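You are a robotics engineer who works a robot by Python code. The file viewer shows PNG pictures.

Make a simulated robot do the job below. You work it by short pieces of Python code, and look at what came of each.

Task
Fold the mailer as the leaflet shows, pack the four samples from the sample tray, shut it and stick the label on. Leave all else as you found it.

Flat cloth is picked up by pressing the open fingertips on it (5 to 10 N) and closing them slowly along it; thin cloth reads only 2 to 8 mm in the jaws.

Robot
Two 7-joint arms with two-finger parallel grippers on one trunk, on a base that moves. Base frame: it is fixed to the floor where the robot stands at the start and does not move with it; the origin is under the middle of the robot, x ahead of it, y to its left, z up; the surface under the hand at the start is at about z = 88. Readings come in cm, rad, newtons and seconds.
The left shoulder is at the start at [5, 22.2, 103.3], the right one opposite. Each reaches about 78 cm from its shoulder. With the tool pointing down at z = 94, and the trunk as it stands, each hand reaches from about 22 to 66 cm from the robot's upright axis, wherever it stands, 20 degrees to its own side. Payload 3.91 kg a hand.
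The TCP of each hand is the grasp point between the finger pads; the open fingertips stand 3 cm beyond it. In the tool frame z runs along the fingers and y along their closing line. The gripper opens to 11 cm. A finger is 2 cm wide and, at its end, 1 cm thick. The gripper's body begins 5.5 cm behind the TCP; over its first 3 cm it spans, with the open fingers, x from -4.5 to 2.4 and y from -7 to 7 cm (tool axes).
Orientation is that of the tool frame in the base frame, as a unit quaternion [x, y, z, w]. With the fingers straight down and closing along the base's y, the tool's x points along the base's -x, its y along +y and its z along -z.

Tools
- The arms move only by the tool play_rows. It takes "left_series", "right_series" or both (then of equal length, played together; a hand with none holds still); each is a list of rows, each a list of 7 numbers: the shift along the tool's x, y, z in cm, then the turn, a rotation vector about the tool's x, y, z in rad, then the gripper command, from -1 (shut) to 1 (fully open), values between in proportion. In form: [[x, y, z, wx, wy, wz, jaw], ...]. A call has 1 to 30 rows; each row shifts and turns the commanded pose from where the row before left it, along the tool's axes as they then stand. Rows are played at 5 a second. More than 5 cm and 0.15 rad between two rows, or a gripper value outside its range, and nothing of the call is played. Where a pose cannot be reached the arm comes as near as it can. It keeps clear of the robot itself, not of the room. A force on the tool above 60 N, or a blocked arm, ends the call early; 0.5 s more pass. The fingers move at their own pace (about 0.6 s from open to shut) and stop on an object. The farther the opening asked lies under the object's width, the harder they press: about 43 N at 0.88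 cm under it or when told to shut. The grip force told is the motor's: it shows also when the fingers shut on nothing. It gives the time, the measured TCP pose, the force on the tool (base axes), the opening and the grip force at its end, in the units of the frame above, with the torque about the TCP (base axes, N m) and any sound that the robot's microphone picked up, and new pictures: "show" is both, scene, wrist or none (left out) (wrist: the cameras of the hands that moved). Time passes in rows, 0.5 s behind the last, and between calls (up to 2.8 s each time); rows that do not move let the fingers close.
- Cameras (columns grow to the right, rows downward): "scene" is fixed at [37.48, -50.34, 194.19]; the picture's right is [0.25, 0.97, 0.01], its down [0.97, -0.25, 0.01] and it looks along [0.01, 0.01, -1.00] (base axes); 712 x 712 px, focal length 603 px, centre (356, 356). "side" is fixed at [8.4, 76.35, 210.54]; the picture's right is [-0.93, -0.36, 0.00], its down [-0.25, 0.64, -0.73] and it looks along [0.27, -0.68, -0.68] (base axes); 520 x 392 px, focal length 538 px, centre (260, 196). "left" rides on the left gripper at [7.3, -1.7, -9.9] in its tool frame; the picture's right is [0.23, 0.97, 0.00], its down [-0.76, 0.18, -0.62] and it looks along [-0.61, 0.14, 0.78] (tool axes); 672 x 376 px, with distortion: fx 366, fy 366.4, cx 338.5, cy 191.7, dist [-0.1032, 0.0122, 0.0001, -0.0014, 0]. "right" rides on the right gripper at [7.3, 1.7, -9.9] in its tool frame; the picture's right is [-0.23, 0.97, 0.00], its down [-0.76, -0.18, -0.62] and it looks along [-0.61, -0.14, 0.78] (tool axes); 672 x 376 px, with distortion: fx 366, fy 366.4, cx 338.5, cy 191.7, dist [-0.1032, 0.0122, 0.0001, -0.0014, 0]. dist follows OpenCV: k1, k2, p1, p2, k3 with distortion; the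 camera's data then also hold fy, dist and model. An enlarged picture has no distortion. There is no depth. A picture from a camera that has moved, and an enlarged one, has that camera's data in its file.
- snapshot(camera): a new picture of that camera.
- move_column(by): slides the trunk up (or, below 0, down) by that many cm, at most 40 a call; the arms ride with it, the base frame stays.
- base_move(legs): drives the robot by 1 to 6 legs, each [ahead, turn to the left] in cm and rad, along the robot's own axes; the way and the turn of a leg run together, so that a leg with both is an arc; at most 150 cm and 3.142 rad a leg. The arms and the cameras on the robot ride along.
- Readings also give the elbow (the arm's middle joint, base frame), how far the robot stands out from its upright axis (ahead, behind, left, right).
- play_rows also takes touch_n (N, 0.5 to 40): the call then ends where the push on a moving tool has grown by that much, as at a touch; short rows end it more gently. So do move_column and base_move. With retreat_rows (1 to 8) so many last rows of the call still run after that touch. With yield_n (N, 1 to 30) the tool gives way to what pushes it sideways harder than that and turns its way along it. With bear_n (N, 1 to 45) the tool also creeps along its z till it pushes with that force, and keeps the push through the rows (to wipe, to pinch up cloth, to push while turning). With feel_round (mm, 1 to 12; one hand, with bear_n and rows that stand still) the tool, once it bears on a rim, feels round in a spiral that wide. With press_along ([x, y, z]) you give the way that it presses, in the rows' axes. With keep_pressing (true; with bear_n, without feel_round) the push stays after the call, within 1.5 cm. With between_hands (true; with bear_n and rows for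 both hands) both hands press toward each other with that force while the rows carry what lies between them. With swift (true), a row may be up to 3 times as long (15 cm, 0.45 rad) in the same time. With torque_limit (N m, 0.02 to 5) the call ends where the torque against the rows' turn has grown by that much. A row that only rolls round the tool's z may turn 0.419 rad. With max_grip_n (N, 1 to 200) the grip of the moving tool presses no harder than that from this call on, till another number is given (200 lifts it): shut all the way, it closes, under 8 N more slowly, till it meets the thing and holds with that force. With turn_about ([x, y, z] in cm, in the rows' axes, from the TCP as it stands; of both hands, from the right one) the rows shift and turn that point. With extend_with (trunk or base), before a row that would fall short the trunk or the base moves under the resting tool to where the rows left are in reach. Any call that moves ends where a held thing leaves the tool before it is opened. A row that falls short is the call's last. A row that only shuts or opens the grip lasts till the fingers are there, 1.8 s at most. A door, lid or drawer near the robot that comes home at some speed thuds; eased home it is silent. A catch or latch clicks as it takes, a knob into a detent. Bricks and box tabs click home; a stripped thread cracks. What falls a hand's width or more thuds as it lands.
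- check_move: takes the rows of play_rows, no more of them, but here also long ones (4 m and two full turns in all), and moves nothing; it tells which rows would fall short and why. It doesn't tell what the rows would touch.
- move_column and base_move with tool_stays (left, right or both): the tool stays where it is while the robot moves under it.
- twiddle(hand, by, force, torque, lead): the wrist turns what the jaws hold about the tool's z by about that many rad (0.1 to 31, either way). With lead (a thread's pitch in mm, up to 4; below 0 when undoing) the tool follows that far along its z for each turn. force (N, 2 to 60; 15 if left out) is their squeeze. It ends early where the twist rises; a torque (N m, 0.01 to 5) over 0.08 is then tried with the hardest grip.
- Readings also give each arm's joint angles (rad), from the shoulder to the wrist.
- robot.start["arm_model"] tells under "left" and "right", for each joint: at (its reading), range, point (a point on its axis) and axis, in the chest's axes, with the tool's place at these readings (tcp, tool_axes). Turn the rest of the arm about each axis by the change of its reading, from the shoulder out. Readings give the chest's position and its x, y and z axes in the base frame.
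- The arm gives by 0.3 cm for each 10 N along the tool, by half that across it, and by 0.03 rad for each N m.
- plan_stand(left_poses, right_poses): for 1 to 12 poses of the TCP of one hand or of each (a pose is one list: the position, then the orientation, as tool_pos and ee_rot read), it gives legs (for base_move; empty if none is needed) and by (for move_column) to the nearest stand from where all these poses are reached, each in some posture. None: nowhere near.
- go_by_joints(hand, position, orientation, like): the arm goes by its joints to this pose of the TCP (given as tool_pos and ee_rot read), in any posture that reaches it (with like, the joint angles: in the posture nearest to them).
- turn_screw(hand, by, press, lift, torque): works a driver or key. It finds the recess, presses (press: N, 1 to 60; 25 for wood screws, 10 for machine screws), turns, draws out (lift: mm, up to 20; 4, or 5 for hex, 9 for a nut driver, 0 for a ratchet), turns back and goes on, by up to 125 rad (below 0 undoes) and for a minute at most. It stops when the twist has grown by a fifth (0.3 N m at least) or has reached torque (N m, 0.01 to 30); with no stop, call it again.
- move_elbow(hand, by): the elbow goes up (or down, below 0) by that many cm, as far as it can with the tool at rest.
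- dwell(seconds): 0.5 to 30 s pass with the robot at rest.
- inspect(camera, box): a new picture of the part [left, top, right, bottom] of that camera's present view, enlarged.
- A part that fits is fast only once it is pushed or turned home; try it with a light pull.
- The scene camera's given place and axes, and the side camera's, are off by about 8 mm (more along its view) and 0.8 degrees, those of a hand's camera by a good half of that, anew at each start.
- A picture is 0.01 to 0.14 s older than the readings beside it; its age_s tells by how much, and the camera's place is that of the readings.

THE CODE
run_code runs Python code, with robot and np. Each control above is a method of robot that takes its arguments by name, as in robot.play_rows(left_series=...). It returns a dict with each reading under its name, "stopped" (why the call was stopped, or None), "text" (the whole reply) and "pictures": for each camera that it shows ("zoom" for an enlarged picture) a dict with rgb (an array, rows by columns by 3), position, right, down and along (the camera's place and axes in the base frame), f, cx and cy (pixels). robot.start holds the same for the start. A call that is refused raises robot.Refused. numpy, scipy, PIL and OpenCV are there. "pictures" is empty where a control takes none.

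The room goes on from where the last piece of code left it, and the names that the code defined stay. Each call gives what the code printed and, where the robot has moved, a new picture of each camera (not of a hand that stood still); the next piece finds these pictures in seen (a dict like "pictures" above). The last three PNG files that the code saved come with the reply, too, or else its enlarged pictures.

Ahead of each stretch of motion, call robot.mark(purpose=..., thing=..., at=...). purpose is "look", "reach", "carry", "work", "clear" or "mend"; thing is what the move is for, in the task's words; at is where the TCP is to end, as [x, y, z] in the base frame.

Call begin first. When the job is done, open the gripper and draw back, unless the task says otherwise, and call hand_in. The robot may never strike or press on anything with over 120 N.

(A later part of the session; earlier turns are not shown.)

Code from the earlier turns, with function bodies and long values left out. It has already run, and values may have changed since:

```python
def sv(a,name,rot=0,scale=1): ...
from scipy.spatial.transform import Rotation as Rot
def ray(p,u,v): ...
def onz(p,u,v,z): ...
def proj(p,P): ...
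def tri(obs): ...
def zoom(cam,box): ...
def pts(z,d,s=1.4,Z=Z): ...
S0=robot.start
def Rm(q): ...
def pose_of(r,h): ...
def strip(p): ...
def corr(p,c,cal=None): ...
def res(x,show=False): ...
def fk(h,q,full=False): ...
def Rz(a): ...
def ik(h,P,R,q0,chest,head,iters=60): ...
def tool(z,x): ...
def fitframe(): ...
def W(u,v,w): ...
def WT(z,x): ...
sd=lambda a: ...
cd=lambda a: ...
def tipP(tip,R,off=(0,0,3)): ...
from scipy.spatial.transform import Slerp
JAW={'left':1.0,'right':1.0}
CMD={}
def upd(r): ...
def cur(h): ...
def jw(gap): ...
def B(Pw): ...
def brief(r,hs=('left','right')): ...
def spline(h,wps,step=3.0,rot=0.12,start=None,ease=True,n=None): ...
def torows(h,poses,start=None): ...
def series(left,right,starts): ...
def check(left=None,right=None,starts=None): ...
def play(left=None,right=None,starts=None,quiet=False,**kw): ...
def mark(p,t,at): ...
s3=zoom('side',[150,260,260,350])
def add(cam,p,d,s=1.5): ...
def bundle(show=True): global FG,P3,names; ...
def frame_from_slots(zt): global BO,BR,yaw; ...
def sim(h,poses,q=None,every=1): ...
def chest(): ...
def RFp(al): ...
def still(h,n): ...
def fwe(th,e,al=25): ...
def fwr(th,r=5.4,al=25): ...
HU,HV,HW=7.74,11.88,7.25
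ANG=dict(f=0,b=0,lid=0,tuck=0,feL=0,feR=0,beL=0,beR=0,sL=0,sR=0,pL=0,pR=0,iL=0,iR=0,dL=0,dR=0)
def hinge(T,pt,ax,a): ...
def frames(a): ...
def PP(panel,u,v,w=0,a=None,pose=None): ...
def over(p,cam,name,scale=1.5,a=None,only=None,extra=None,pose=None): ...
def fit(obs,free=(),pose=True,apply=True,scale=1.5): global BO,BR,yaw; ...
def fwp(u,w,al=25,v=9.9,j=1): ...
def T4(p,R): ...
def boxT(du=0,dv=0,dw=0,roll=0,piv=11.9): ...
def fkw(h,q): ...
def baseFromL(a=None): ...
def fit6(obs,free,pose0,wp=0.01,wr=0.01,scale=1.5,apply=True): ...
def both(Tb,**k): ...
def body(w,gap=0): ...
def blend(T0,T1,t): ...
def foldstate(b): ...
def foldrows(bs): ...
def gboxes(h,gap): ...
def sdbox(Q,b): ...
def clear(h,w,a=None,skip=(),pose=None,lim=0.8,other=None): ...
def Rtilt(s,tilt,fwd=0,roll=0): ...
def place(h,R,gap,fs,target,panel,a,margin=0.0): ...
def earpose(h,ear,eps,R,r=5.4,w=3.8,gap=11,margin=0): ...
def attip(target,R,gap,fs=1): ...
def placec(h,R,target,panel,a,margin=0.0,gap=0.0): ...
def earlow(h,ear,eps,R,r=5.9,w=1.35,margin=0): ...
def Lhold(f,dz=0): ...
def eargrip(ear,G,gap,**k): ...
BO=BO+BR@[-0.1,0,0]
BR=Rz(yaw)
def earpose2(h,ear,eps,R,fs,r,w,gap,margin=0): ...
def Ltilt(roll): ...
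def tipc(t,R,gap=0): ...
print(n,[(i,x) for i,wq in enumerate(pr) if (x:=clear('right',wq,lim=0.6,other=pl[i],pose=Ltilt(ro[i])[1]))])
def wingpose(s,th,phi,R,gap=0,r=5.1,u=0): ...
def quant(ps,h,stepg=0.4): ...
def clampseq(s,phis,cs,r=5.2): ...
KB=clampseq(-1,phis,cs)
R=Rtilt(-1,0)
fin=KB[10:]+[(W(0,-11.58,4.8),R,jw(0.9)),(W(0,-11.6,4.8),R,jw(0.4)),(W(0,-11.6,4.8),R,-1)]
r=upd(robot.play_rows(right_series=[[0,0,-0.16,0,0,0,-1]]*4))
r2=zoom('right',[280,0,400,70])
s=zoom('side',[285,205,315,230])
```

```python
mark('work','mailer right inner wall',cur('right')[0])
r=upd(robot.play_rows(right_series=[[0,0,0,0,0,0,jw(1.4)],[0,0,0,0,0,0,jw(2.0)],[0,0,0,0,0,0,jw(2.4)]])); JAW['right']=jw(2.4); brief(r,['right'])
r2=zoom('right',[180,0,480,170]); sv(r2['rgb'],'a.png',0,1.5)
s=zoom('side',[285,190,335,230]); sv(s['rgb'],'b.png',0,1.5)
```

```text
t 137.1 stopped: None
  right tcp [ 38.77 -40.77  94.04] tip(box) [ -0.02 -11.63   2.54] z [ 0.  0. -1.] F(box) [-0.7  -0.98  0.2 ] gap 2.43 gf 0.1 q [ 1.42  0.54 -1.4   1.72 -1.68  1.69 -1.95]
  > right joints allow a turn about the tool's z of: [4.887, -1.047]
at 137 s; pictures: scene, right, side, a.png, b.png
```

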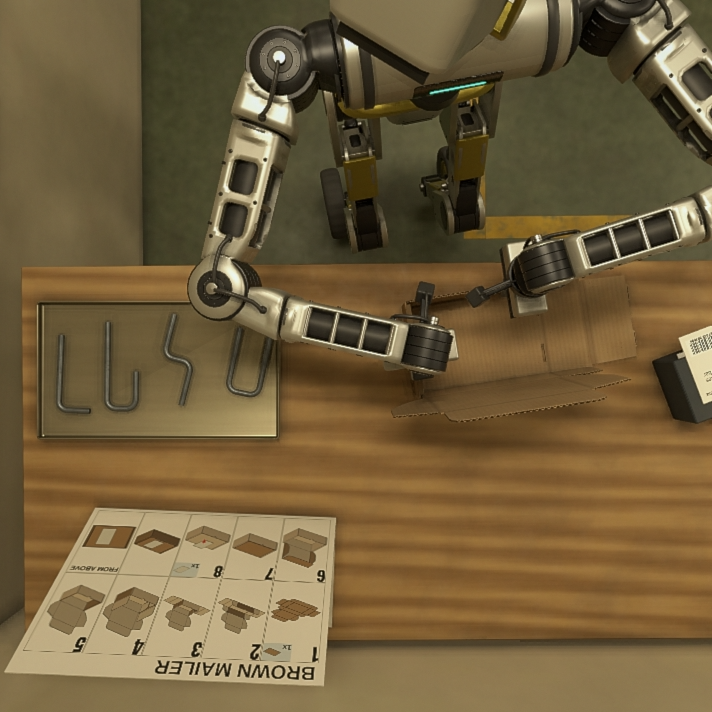

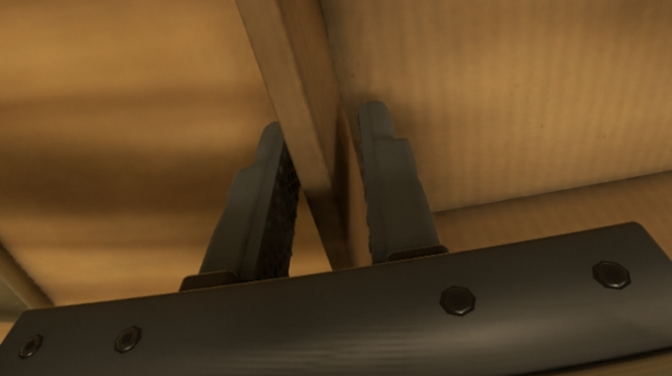

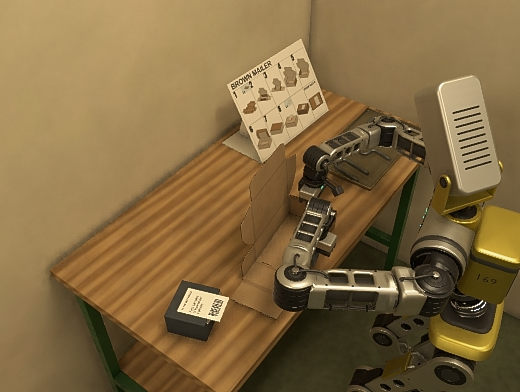

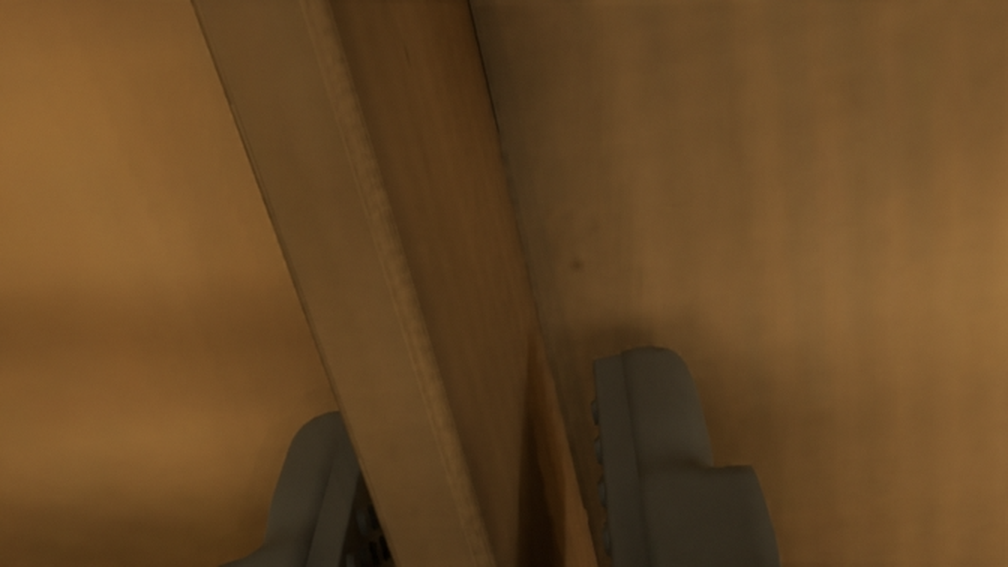

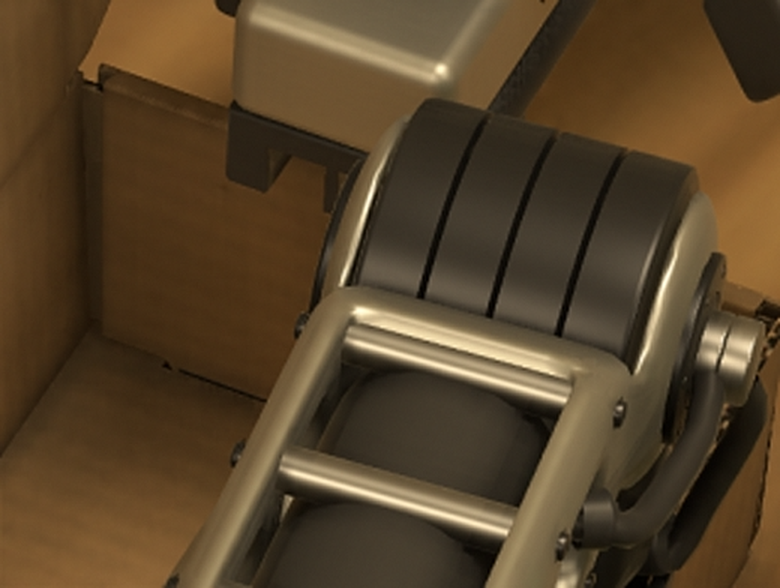

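```python
c=zoom('scene',[350,230,660,470])
print(B(cur('left')[0]),B(CMD['left'][0]))
r=upd(robot.play_rows(right_series=[[0,0,0,0,0,0,jw(1.2)],[0,0,0,0,0,0,-1]])); JAW['right']=-1; brief(r,['right'])
BO0,BR0=BO.copy(),BR.copy()
TR=T4(*cur('right'))
def Rroll(roll,dz=0):
    Hh=T4(BO0,BR0)@hinge(np.eye(4),(0,-12.05,-0.22),(1,0,0),roll)@np.linalg.inv(T4(BO0,BR0)); M=Hh@TR; Tb=Hh@T4(BO0,BR0)
    return (M[:3,3]+[0,0,dz],M[:3,:3],-1),(Tb[:3,3],Tb[:3,:3])
Rh,pt=Rroll(6.5,-0.15)
pL,RL=cur('left')
w0=[(pL+[0,0,3.5],RL,jw(3.5)),(pL+BR@[0.5,1.5,7.2],RL,jw(3.5))]
BO,BR=pt
ANG.update(f=89,b=88,sL=2,beL=0,feL=0)
Rp=WT([0,-sd(28),-cd(28)],[0,-1,0])
w1=[tipc((-4,16,9.2),Slerp([0,1],Rot.from_matrix([RL,Rp]))(0.6).as_matrix(),3.5),tipc((0,22.8,4),Rp,3.5),tipc((0.5,23.5,1.4),Rp,3.5)]
JAW['left']=jw(3.5)
pl=[(*CMD['left'],jw(2)),(pL,RL,jw(3.5))]+spline('left',w0+w1,step=2.2,rot=0.1)
n=len(pl); ro=[6.5*np.clip((i-6)/(n-9),0,1) for i in range(n)]
pr=[Rroll(x,-0.15)[0] for x in ro]
print(n,[(i,x) for i,wq in enumerate(pl) if (x:=clear('left',wq,lim=0.6,other=pr[i],pose=Rroll(ro[i])[1]))])
sim('left',pl,every=6)
mark('reach','mailer left side wall',pl[-1][0])
r=play(left=pl,right=pr,starts={'left':CMD['left']})
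l2=zoom('left',[0,0,672,376]); over(l2,'left','a.png',1.5,only=['base','sL','iL','beL','feL'])
s=zoom('side',[220,225,300,320]); over(s,'side','b.png',1.8,only=['sL','iL','beL'])
```

```text
[-7.79  6.01  4.31] [-7.86  6.    3.75]
t 138.1 stopped: None
  right tcp [ 38.75 -40.78  93.98] tip(box) [ -0.03 -11.64   2.48] z [-0.  0. -1.] F(box) [-1.54  2.04 -0.1 ] gap 0.86 gf 42.8 q [ 1.42  0.54 -1.4   1.72 -1.68  1.68 -1.95]
  > right joints allow a turn about the tool's z of: [4.887, -1.047]
20 []
0 0.0 [ 1.65  0.53 -1.73  2.   -1.59  1.43 -0.14] elbow [-14.4   36.7   21.26]
6 0.0 [ 1.78  0.58 -1.62  2.   -1.43  1.54 -0.19] elbow [-15.55  38.26  24.6 ]
12 0.0 [ 1.74  0.94 -1.51  1.87 -1.27  1.52 -0.65] elbow [-22.37  45.99  21.86]
18 0.0 [ 1.58  1.05 -1.53  1.66 -1.25  1.41 -1.  ] elbow [-24.73  47.5   18.58]
19 0.0 [ 1.56  1.05 -1.54  1.65 -1.25  1.4  -1.02] elbow [-24.77  47.49  18.27]
t 143.3 stopped: None
  left tcp [43.18 -5.05 96.34] tip(box) [ 0.43 23.63  1.02] z [ 0.   -0.47 -0.88] F(box) [ 0.67 -0.59  0.37] gap 3.52 gf 0.1 q [ 1.53  1.06 -1.51  1.66 -1.27  1.39 -1.02]
  right tcp [ 38.88 -41.59  94.04] tip(box) [  0.19 -11.82   2.55] z [ 0.   -0.01 -1.  ] F(box) [-1.16  1.39  7.99] gap 0.86 gf 43.1 q [ 1.38  0.61 -1.35  1.75 -1.67  1.61 -2.  ]
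  > left joints allow a turn about the tool's z of: [1.92, -4.014]
  > right joints allow a turn about the tool's z of: [5.061, -0.873]
at 143 s; pictures: scene, right, left, side, a.png, b.png
```

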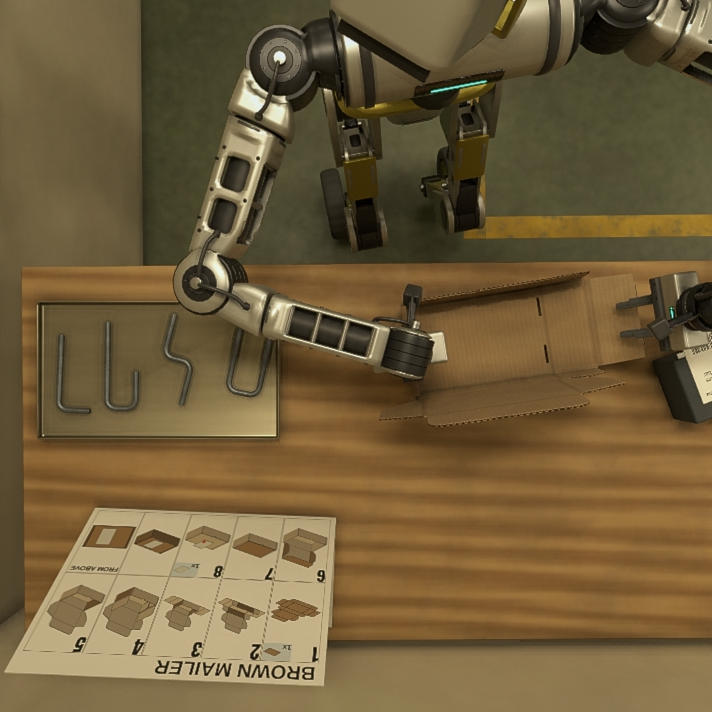

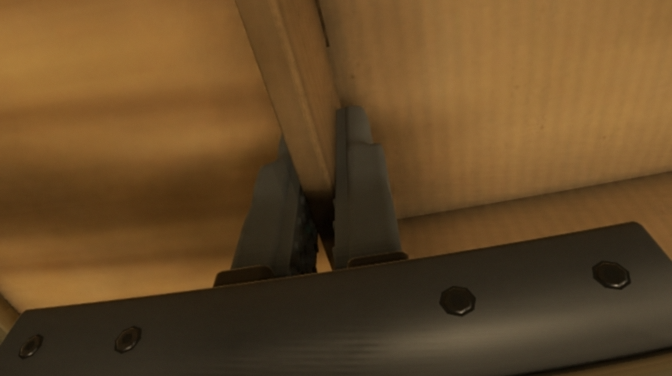

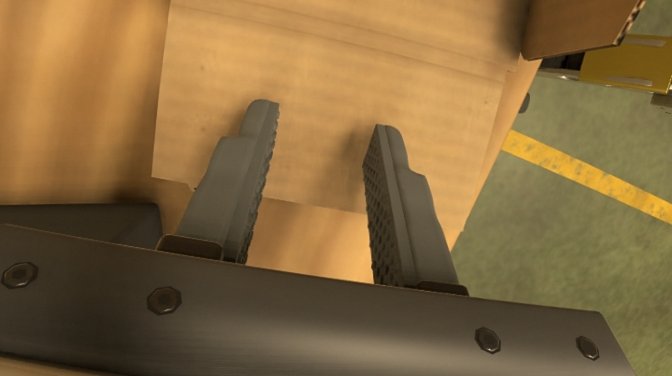

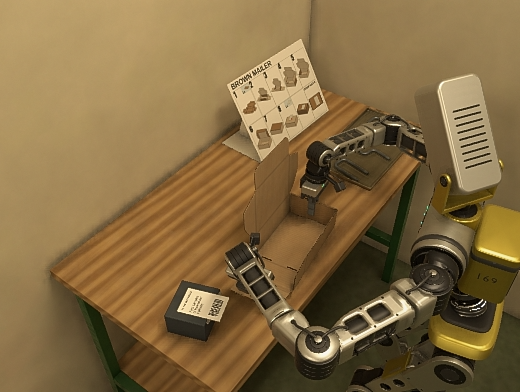

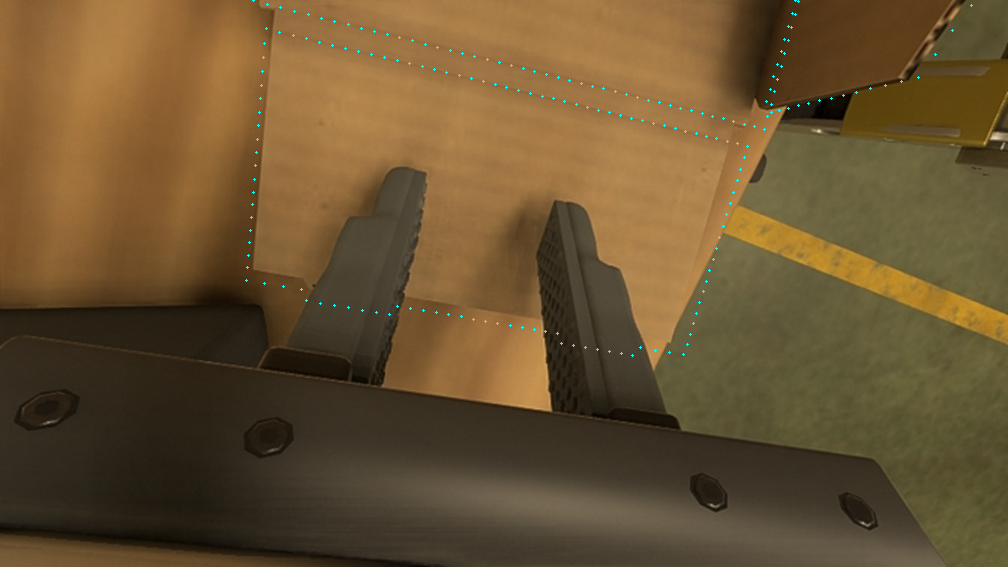

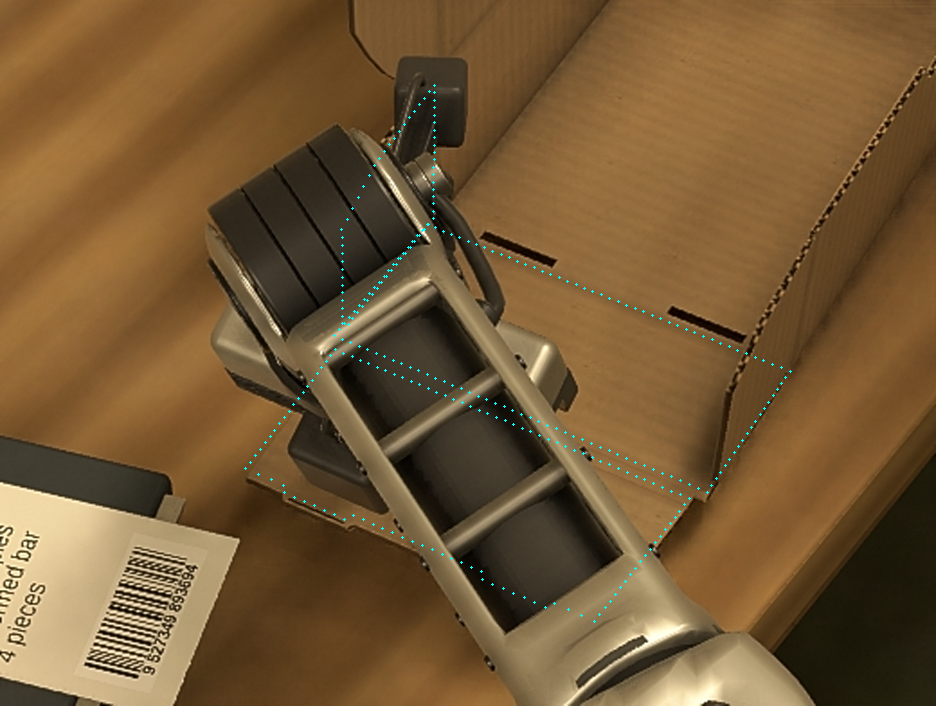

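```python
c=zoom('scene',[350,230,660,470])
obs=[('left',l2,*o) for o in [('iL',7.08,26.93,254,270),('pL',7.38,19.22,274,10),('sL',-7.79,19.22,750,126),('feL',-13.15,18.76,901,77),('feL',-8.36,18.76,762,106),('iL',-7.08,26.93,668,343)]]
obs+=[('side',s,*o,1.8) for o in [('iL',7.08,26.93,248,479),('base',5.64,10.97,486,232),('base',2.46,11.43,552,267),('base',-2.46,10.97,674,306),('base',-5.64,11.43,742,342),('feL',-13.15,18.76,724,404),('f',-14.96,11.6,775,305)][:6]]
ANG['sL']=0
ps=fit6(obs,['sL','f'],(BO,BR),wp=0.3,wr=0.1)
over(c,'scene','c.png',1.4,pose=ps)
```

```text
shift [ 0.13 -0.16 -0.05 -1.32 -0.52  0.15] {'sL': 1.1, 'f': 87.1} rms 0.09 max 0.28
at 143 s; pictures: c.png
```

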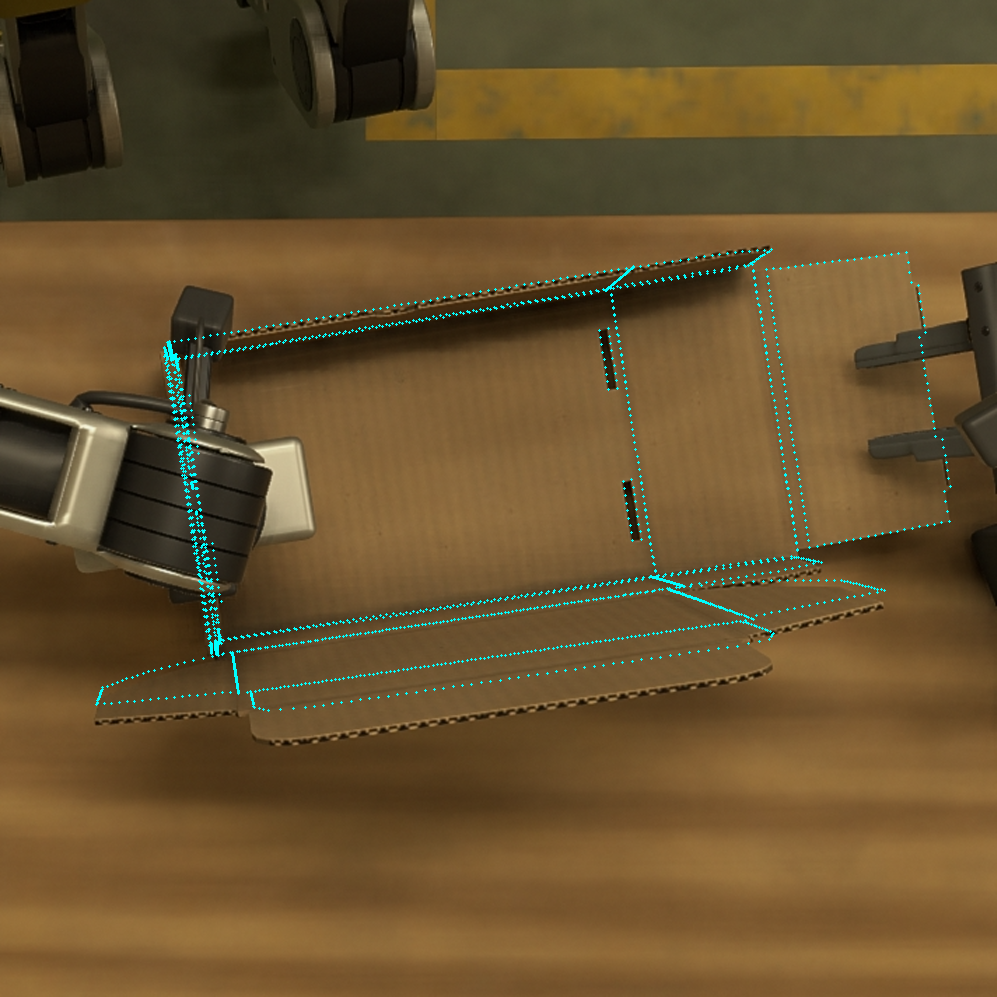

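```python
BO,BR=ps; ANG.update(b=85.5,lid=-1.5)
cs3=corr(s3,'side'); DC=np.array([onz(cs3,u/1.6,v/1.6,95.65) for u,v in ((257,143),(520,204),(413,460),(133,390))]); print(DC)
LC=np.array([P3[k] for k in('labBR','labFR','labFL','labBL')]); LC[:,2]=95.85
def quad(C,n=25): t=np.linspace(0,1,n); return np.array([(C[0]*(1-a)+C[1]*a)*(1-b)+(C[3]*(1-a)+C[2]*a)*b for a in t for b in t])
ENV={'dispenser':np.r_[quad(DC),quad(DC-[0,0,2.5]),quad(DC-[0,0,5])],'label':quad(LC)}
_clear=clear
def clear(h,w,a=None,skip=(),pose=None,lim=0.8,other=None):
    out=_clear(h,w,a,skip,pose,lim,other); bx=gboxes(h,(w[2]+1)*5.5)
    for k,Pw in ENV.items():
        if k in skip: continue
        Q=(Pw-w[0])@w[1]; ds={n:sdbox(Q,b).min() for n,b in bx.items()}; n=min(ds,key=ds.get)
        if ds[n]<2.0: out.append((k,n,round(float(ds[n]),2)))
    return out
Rhold=(*cur('right'),-1)
Rp=WT([0,-sd(22),-cd(22)],[0,-1,0])
press=tipc((-1.5,22.3,-1.5),Rp,3.5); print(clear('left',press,skip=('iL','pL')))
el=40
GEL=T4([HU+5.6,11.6+5.7,-0.11],tool([-sd(el),-cd(el),0],[1,0,0]))
for e in (0,30,56): print(e,clear('left',eargrip('beL',GEL,0.2,beL=e)[0],dict(ANG,beL=e),skip=('beL',),other=Rhold))
Bg=eargrip('beL',GEL,3.2,beL=0)[0]
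wp=[tipc((-1,22.3,1.8),Rp,3.5),(Bg[0]-6.2*Bg[1][:,2]+BR@[-3,-0.6,0],Slerp([0,1],Rot.from_matrix([Rp,Bg[1]]))(0.7).as_matrix(),jw(3.5)),(Bg[0]-5.3*Bg[1][:,2],Bg[1],jw(3.5)),(Bg[0]-3.6*Bg[1][:,2],Bg[1],jw(3.5))]
pl=spline('left',wp,step=1.5,rot=0.08,start=press[:2])
print(len(pl),[(i,x) for i,wq in enumerate(pl) if (x:=clear('left',wq,dict(ANG,sL=-2),lim=0.6))])
sim('left',[press]+wp+[Bg]+[eargrip('beL',GEL,0.2,beL=e)[0] for e in (20,40,56)])
```

```text
[[62.21  0.33 95.65]
 [51.57 -0.73 95.65]
 [50.34 10.89 95.65]
 [61.1  11.95 95.65]]
[]
0 []
30 []
56 []
15 [(0, [('iL', 'tip-', -0.55)]), (1, [('iL', 'tip-', 0.17)])]
0 0.0 [ 1.5   1.06 -1.57  1.78 -1.39  1.33 -0.91] elbow [-24.9   47.37  19.02]
1 0.0 [ 1.56  1.05 -1.54  1.77 -1.35  1.4  -0.9 ] elbow [-24.44  47.21  20.06]
2 0.0 [ 1.54  0.88 -1.43  1.36 -1.03  1.43 -1.11] elbow [-20.51  44.24  20.03]
3 0.0 [ 1.48  0.79 -1.39  1.13 -0.91  1.46 -1.25] elbow [-18.65  42.23  18.88]
4 0.0 [ 1.46  0.78 -1.4   1.15 -0.92  1.42 -1.25] elbow [-18.51  41.99  18.38]
5 0.0 [ 1.41  0.75 -1.42  1.19 -0.94  1.33 -1.23] elbow [-18.11  41.28  17.32]
6 0.0 [ 1.44  0.96 -1.49  1.6  -1.12  0.96 -0.77] elbow [-22.47  45.53  17.95]
7 0.0 [ 1.54  1.05 -1.64  1.91 -1.59  0.73 -0.05] elbow [-24.54  47.22  19.58]
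8 0.0 [ 1.57  1.02 -1.68  2.09 -2.08  0.82  0.63] elbow [-23.83  46.8   19.92]
at 143 s; pictures: none, as the robot has not moved
```

```python
mark('work','mailer left side wall',press[0])
r=play(left=spline('left',[press],step=0.8),touch_n=7)
mark('reach','mailer left back corner flap',Bg[0])
r=play(left=spline('left',wp,step=1.5,rot=0.08))
ANG['sL']=-2
l2=zoom('left',[0,0,672,376]); over(l2,'left','a.png',1.5,only=['base','sL','iL','beL','feL'])
c=zoom('scene',[350,230,660,470]); over(c,'scene','c.png',1.4)
```

```text
t 145.5 stopped: None
  left tcp [41.18 -6.58 93.03] tip(box) [-1.47 21.94 -1.61] z [-0.   -0.38 -0.93] F(box) [-1.    0.07  0.91] gap 3.52 gf 0.0 q [ 1.49  1.06 -1.56  1.78 -1.39  1.33 -0.91]
  > left joints allow a turn about the tool's z of: [2.094, -3.84]
t 148.8 stopped: None
  left tcp [ 50.55 -11.07  99.5 ] tip(box) [ 8.24 17.92  5.91] z [-0.06 -0.77 -0.64] F(box) [-0.4  -0.06 -0.19] gap 3.52 gf 0.1 q [ 1.43  0.77 -1.33  1.14 -0.96  1.46 -1.23]
  > left joints allow a turn about the tool's z of: [1.745, -4.712]
at 149 s; pictures: scene, left, side, a.png, c.png
```

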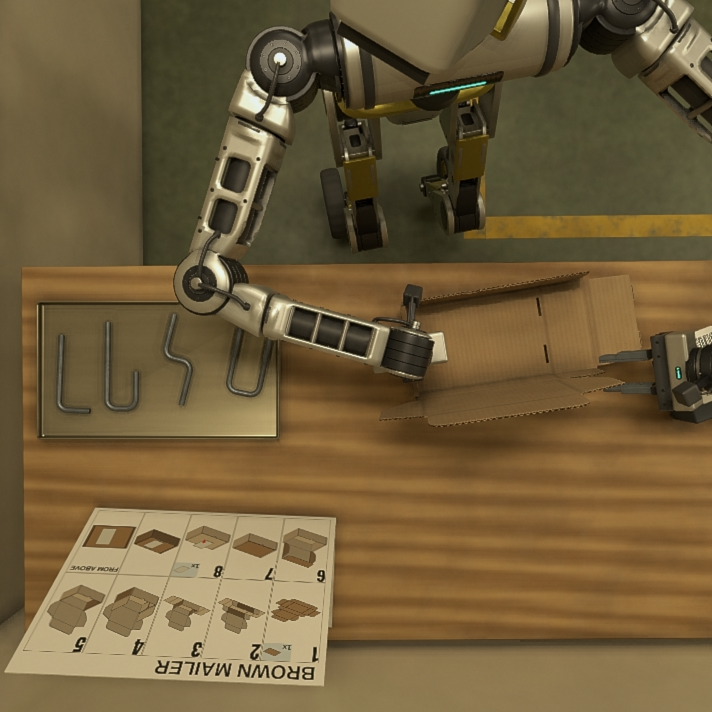

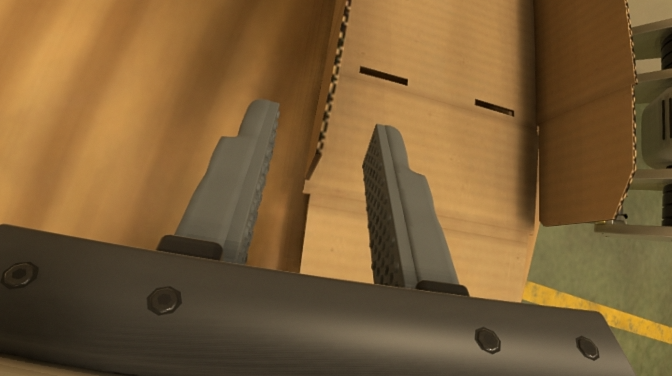

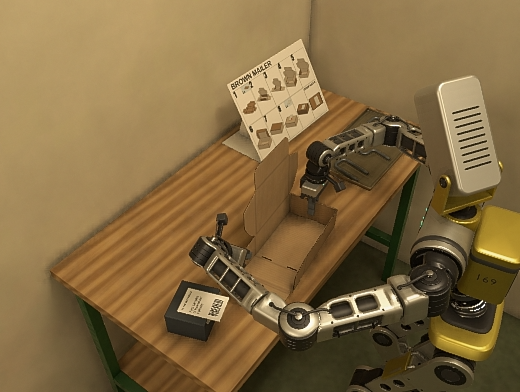

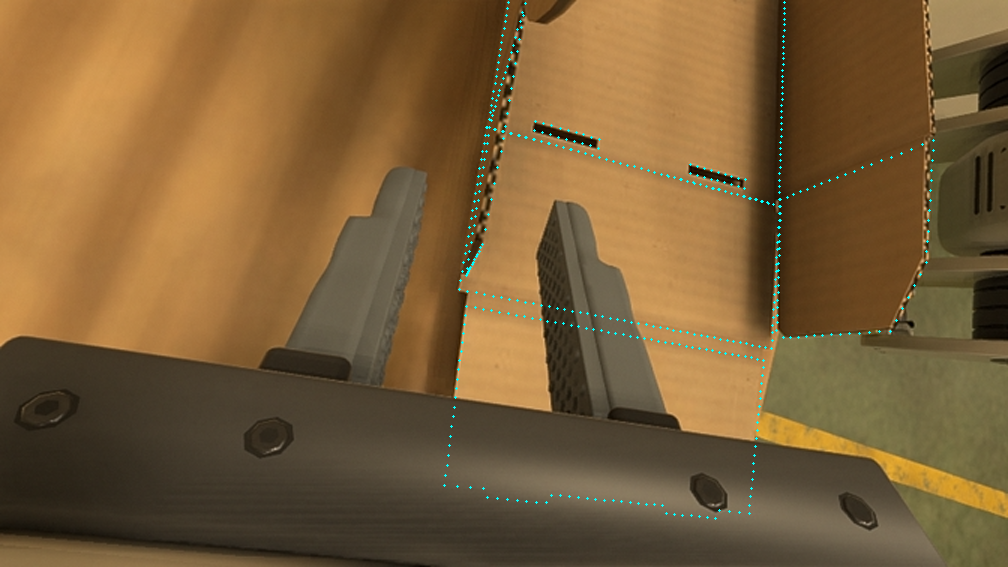

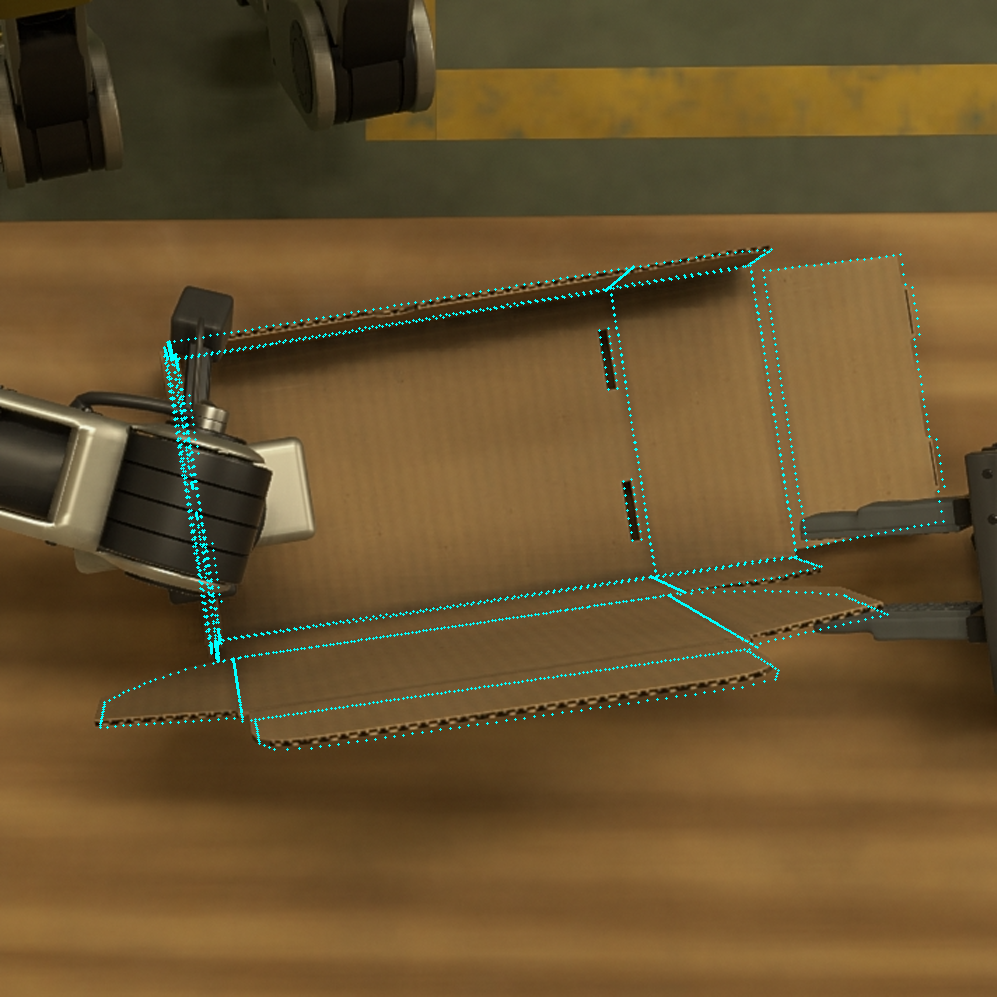

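```python
ANG.update(b=86,sL=-2.5)
Bg=eargrip('beL',GEL,3.2,beL=0)[0]
tw=[eargrip('beL',GEL,0,beL=e)[0] for e in (3,8,14,21,28,35,42,49,56)]
Rend=WT([0.33,-0.42,-0.85],[0.6,-0.8,0]); sl=Slerp([0,1],Rot.from_matrix([tw[-1][1],Rend])); Kp=[]
for eps,t,g,rr_ in ((60,0.2,2.0,3.8),(72,0.65,4,4.3),(92,1,4.5,4.8),(114,1,4.5,5.0),(139,1,4.5,5.0)):
    wq,a_=earpose2('left','beL',eps,sl(t).as_matrix(),-1,rr_,3.8,g); Kp.append(wq); print(eps,clear('left',wq,a_,other=Rhold,lim=1.0))
r=play(left=spline('left',[Bg],step=1.2),quiet=True)
r=upd(robot.play_rows(left_series=[[0,0,0,0,0,0,-1]]*1)); JAW['left']=-1; brief(r,['left']); print(r['left_ft_torque'])
mark('work','mailer left back corner flap',Kp[-1][0])
r=play(left=tw,starts={'left':Bg[:2]},touch_n=8)
if not r['stopped']:
    r=play(left=[(*CMD['left'],jw(1.5))]+spline('left',Kp,step=1.0,rot=0.09,start=CMD['left']),starts=CMD.copy(),touch_n=9)
l2=zoom('left',[0,0,572,320]); over(l2,'left','a.png',1.5,a=dict(ANG,beL=137),only=['base','b','beL','sL'])
```

```text
60 [('beL', 'tip-', 0.0)]
72 [('beL', 'tip-', 0.0)]
92 [('beL', 'tip-', 0.01)]
114 [('beL', 'tip-', 0.0)]
139 [('beL', 'tip-', 0.0)]
t 151.4 stopped: None
  left tcp [ 50.04 -13.64  96.82] tip(box) [ 8.01 15.08  3.48] z [-0.05 -0.77 -0.64] F(box) [-0.38 -0.3  -0.57] gap 0.18 gf 42.7 q [ 1.42  0.76 -1.4   1.21 -0.95  1.34 -1.21]
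  > left joints allow a turn about the tool's z of: [1.745, -4.712]
[0.02, 0.12, -0.06]
t 154.2 stopped: None
  left tcp [ 45.08 -15.84  96.74] tip(box) [ 5.23 13.35  3.57] z [ 0.59 -0.43 -0.68] F(box) [-2.34 -3.48  0.14] gap 0.18 gf 42.9 q [ 1.45  1.02 -1.56  2.09 -2.12  0.86  0.61]
  > left joints allow a turn about the tool's z of: [4.189, -3.491]
t 158.5 stopped: None
  left tcp [ 42.04 -21.97  96.74] tip(box) [2.11 7.02 3.67] z [ 0.33 -0.41 -0.85] F(box) [-0.16  1.5   0.07] gap 4.5 gf 0.8 q [ 1.57  0.76 -1.6   1.97 -1.79  1.09  0.3 ]
  > left joints allow a turn about the tool's z of: [3.316, -2.793]
at 159 s; pictures: scene, left, side, a.png
```

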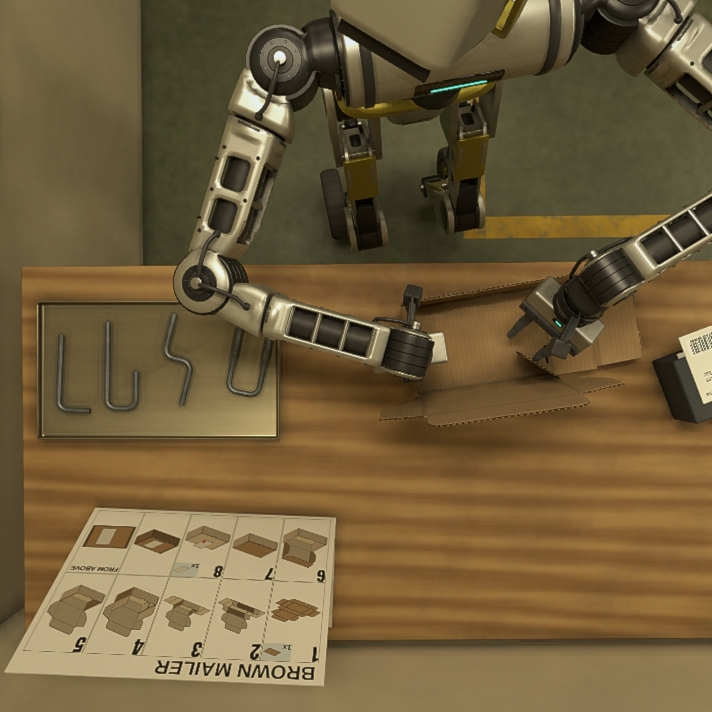

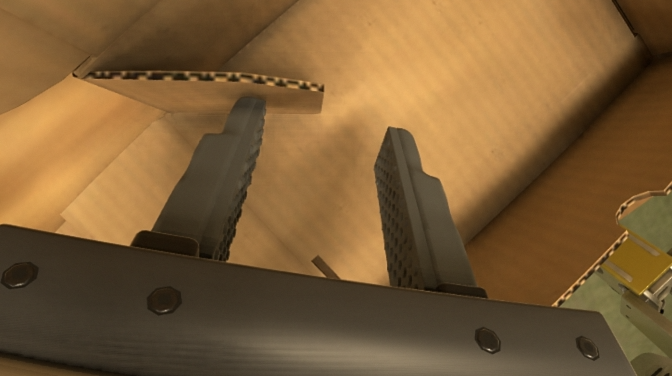

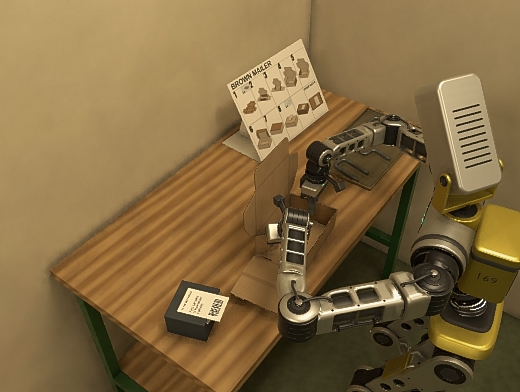

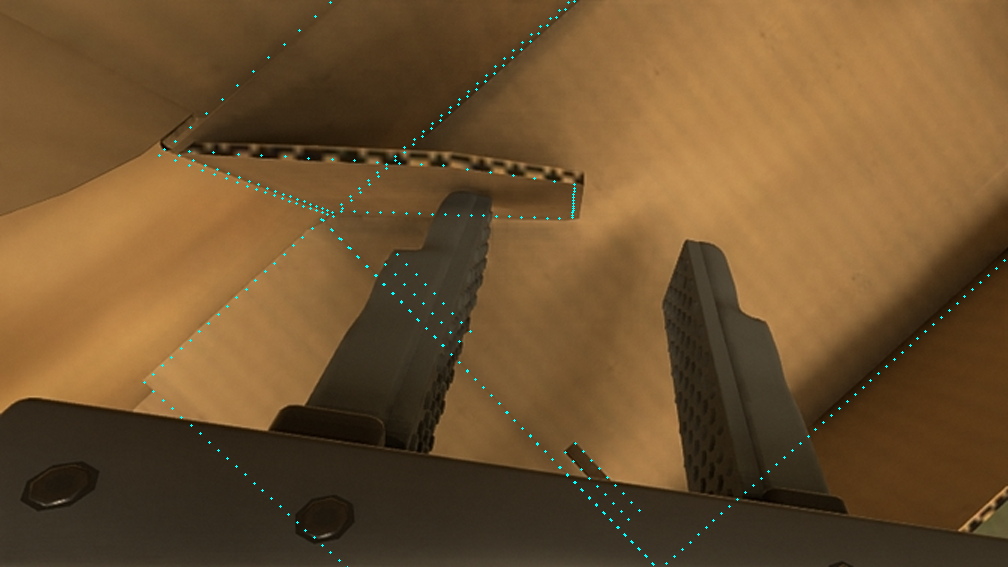

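```python
ANG.update(beL=89,f=87)
GFL=T4([-HU-6.6,11.6+4.0,-0.11],tool([cd(12),-sd(12),0],[0,-1,0]))
Fg=eargrip('feL',GFL,3.5,feL=0)[0]
R=cur('left')[1]; sl=Slerp([0,1],Rot.from_matrix([R,Fg[1]]))
wp=[Kp[3],(Kp[2][0]+[0,0,1.0],Kp[2][1],Kp[2][2]),(Kp[2][0]+BR@[-1,2.6,4.4],sl(0.25).as_matrix(),jw(4.2)),(Fg[0]-4.9*Fg[1][:,2]+BR@[1.5,0,0],sl(0.9).as_matrix(),jw(3.8)),(Fg[0]-3.0*Fg[1][:,2],Fg[1],jw(3.5)),Fg]
pl=spline('left',wp,step=1.6,rot=0.11)
print(len(pl),[(i,x) for i,wq in enumerate(pl) if (x:=clear('left',wq,lim=0.5,other=Rhold))])
tw=[eargrip('feL',GFL,0,feL=e)[0] for e in (3,8,14,21,28,35,42,49,56,62)]
Rend=WT([0.05,-0.5,-0.86],[-0.97,-0.2,0]); sl=Slerp([0,1],Rot.from_matrix([tw[-1][1],Rend])); Kf=[]
for eps,t,g,rr_ in ((66,0.12,1.8,3.9),(78,0.4,3,4.3),(96,0.75,3.5,4.6),(116,0.95,3.5,4.8),(137,1,3.5,4.8)):
    wq,a_=earpose2('left','feL',eps,sl(t).as_matrix(),1,rr_,3.6,g); Kf.append(wq); print(eps,clear('left',wq,a_,other=Rhold,lim=1.0))
mark('reach','mailer left front corner flap',Fg[0])
r=play(left=pl)
l2=zoom('left',[0,0,572,320]); over(l2,'left','a.png',1.5,only=['base','f','feL','sL','beL'])
```

```text
18 [(0, [('beL', 'fin-', -0.31)]), (1, [('beL', 'fin-', -0.58)]), (2, [('beL', 'tip-', -0.55)]), (3, [('beL', 'tip-', -0.52)]), (4, [('beL', 'tip-', 0.12)])]
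66 [('feL', 'tip+', 0.0)]
78 [('feL', 'tip+', 0.01)]
96 [('feL', 'tip+', 0.0)]
116 [('feL', 'tip+', 0.0)]
137 [('feL', 'tip+', 0.0)]
t 162.6 stopped: None
  left tcp [ 33.46 -13.86  97.57] tip(box) [-8.15 14.81  3.55] z [ 0.05 -0.21 -0.98] F(box) [0.   0.02 0.2 ] gap 3.45 gf 0.1 q [ 1.64  0.92 -1.57  2.15 -1.51  1.47 -0.38]
  > left joints allow a turn about the tool's z of: [2.618, -3.316]
at 163 s; pictures: scene, left, side, a.png
```

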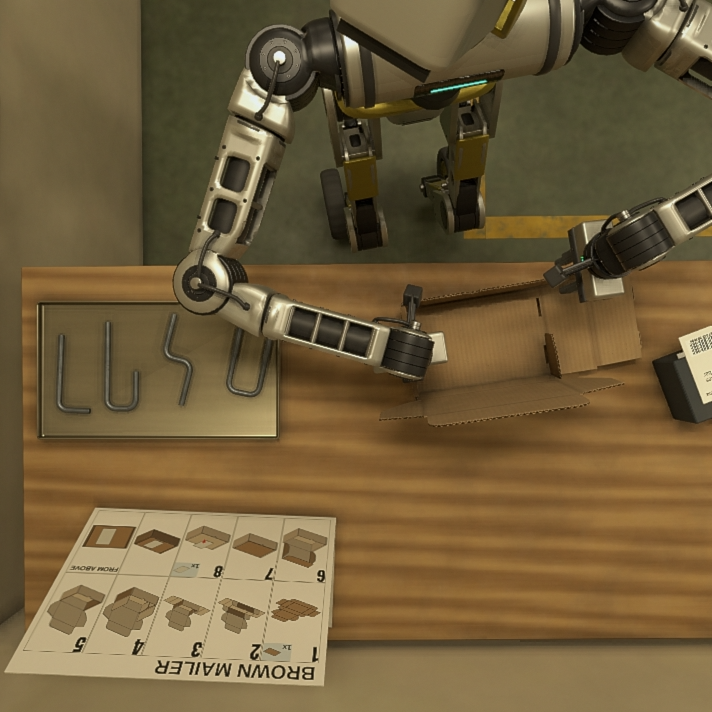

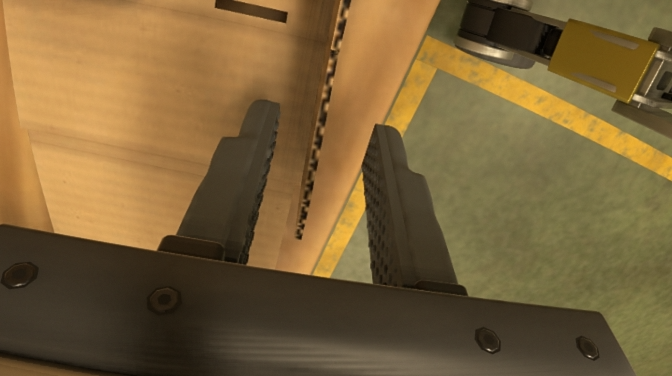

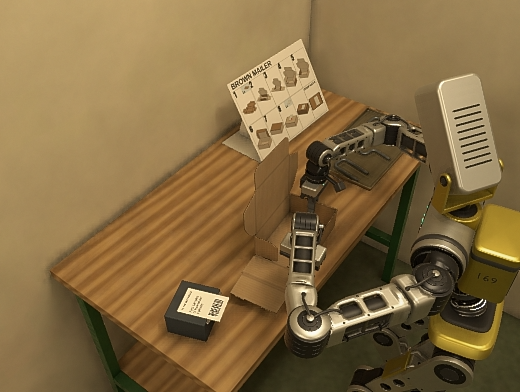

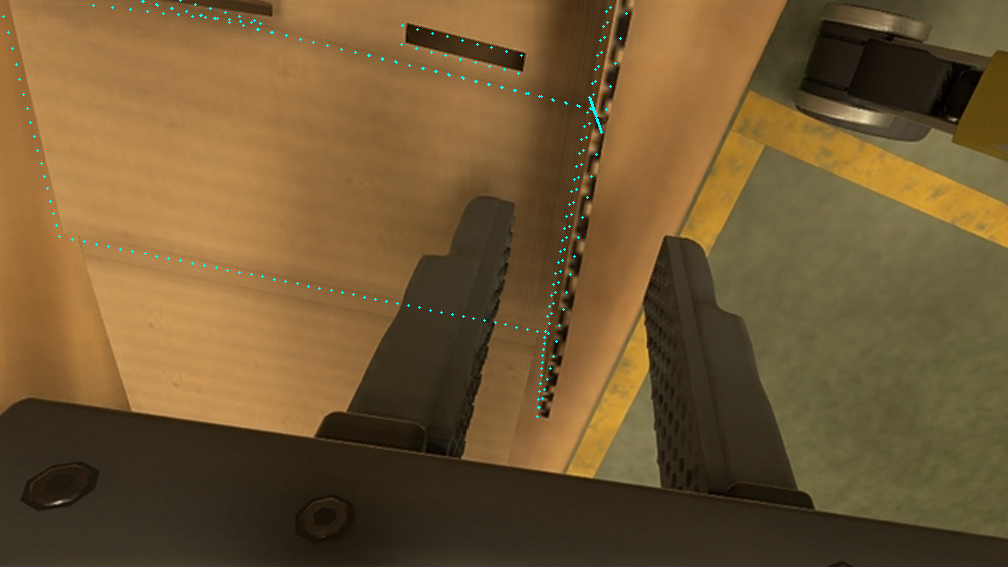

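```python
r=upd(robot.play_rows(left_series=[[0,0,0,0,0,0,-1]]*1)); JAW['left']=-1
mark('work','mailer left front corner flap',Kf[-1][0])
r=play(left=tw,starts={'left':Fg[:2]},touch_n=8)
if not r['stopped']:
    r=play(left=[(*CMD['left'],jw(1.5))]+spline('left',Kf,step=1.0,rot=0.09,start=CMD['left']),starts=CMD.copy(),touch_n=9)
l2=zoom('left',[0,0,572,320]); over(l2,'left','a.png',1.5,a=dict(ANG,feL=136),only=['base','f','feL','sL','beL'])
BOt,BRt=BO.copy(),BR.copy()
ANG.update(feL=89)
Hh=T4(BO0,BR0)@hinge(np.eye(4),(0,-12.05,-0.22),(1,0,0),2.2)@np.linalg.inv(T4(BO0,BR0)); T2=Hh@T4(BOt,BRt); pt=(T2[:3,3],T2[:3,:3])
wpre=[Kf[3],(Kf[2][0]+[0,0,1.0],Kf[2][1],Kf[2][2])]
# flat frame again, with the fitted shift
yaw=np.arctan2(BRt[1,0],BRt[0,0]); BR=Rz(yaw); BO=BO0+BR0@[0.13,0,0]
print('wing tip',B(PP('iL',-1,26.93,-0.22,pose=pt)))
R40=Rtilt(1,40,14)
sl=Slerp([0,1],Rot.from_matrix([Kf[2][1],R40]))
wp=wpre+[tipc((-2.5,12.5,12.3),sl(0.3).as_matrix(),3),tipc((-1.5,21,11),sl(0.8).as_matrix(),0.5),tipc((-1,29.6,6.0),R40),tipc((-1,28.5,2.0),R40)]
pl=spline('left',wp,step=2.0,rot=0.11)
print(len(pl),[(i,x) for i,wq in enumerate(pl) if (x:=clear('left',wq,lim=0.6,pose=pt))])
sim('left',pl,every=5)
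```

```text
t 165.6 stopped: None
  left tcp [ 36.97 -16.47  97.59] tip(box) [-4.91 12.95  3.71] z [-0.13 -0.1  -0.99] F(box) [ 2.65 -2.11  0.27] gap 0.19 gf 43.5 q [ 1.6   0.68 -1.55  1.83 -1.42  1.65 -1.52]
  > left joints allow a turn about the tool's z of: [1.396, -4.538]
t 168.9 stopped: None
  left tcp [ 37.44 -21.52  97.72] tip(box) [-3.35  6.79  4.65] z [ 0.05 -0.5  -0.86] F(box) [-0.07  1.61  0.06] gap 3.5 gf 0.9 q [ 1.45  0.79 -1.41  1.95 -1.48  1.26 -1.86]
  > left joints allow a turn about the tool's z of: [1.047, -4.887]
wing tip [-1.02 26.48  4.32]
22 [(0, [('feL', 'fin+', -0.76)]), (1, [('feL', 'tip+', -0.57)]), (2, [('feL', 'tip+', -0.53)]), (3, [('feL', 'tip+', 0.17)])]
0 0.0 [ 1.45  0.8  -1.41  1.94 -1.47  1.27 -1.88] elbow [-19.22  40.54  23.72]
5 0.0 [ 1.54  0.89 -1.35  1.93 -1.38  1.39 -1.91] elbow [-21.09  42.43  25.87]
10 0.0 [ 1.41  1.2  -1.27  1.93 -1.25  1.22 -2.33] elbow [-28.92  47.26  24.67]
15 0.0 [ 1.26  1.38 -1.26  1.75 -1.05  1.15 -2.83] elbow [-34.    48.88  24.33]
20 0.0 [ 1.08  1.37 -1.23  1.7  -1.03  1.05 -2.98] elbow [-34.19  48.8   22.96]
21 0.0 [ 1.04  1.36 -1.21  1.7  -1.04  1.02 -2.98] elbow [-34.03  48.72  22.56]
at 169 s; pictures: scene, left, side, a.png
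```

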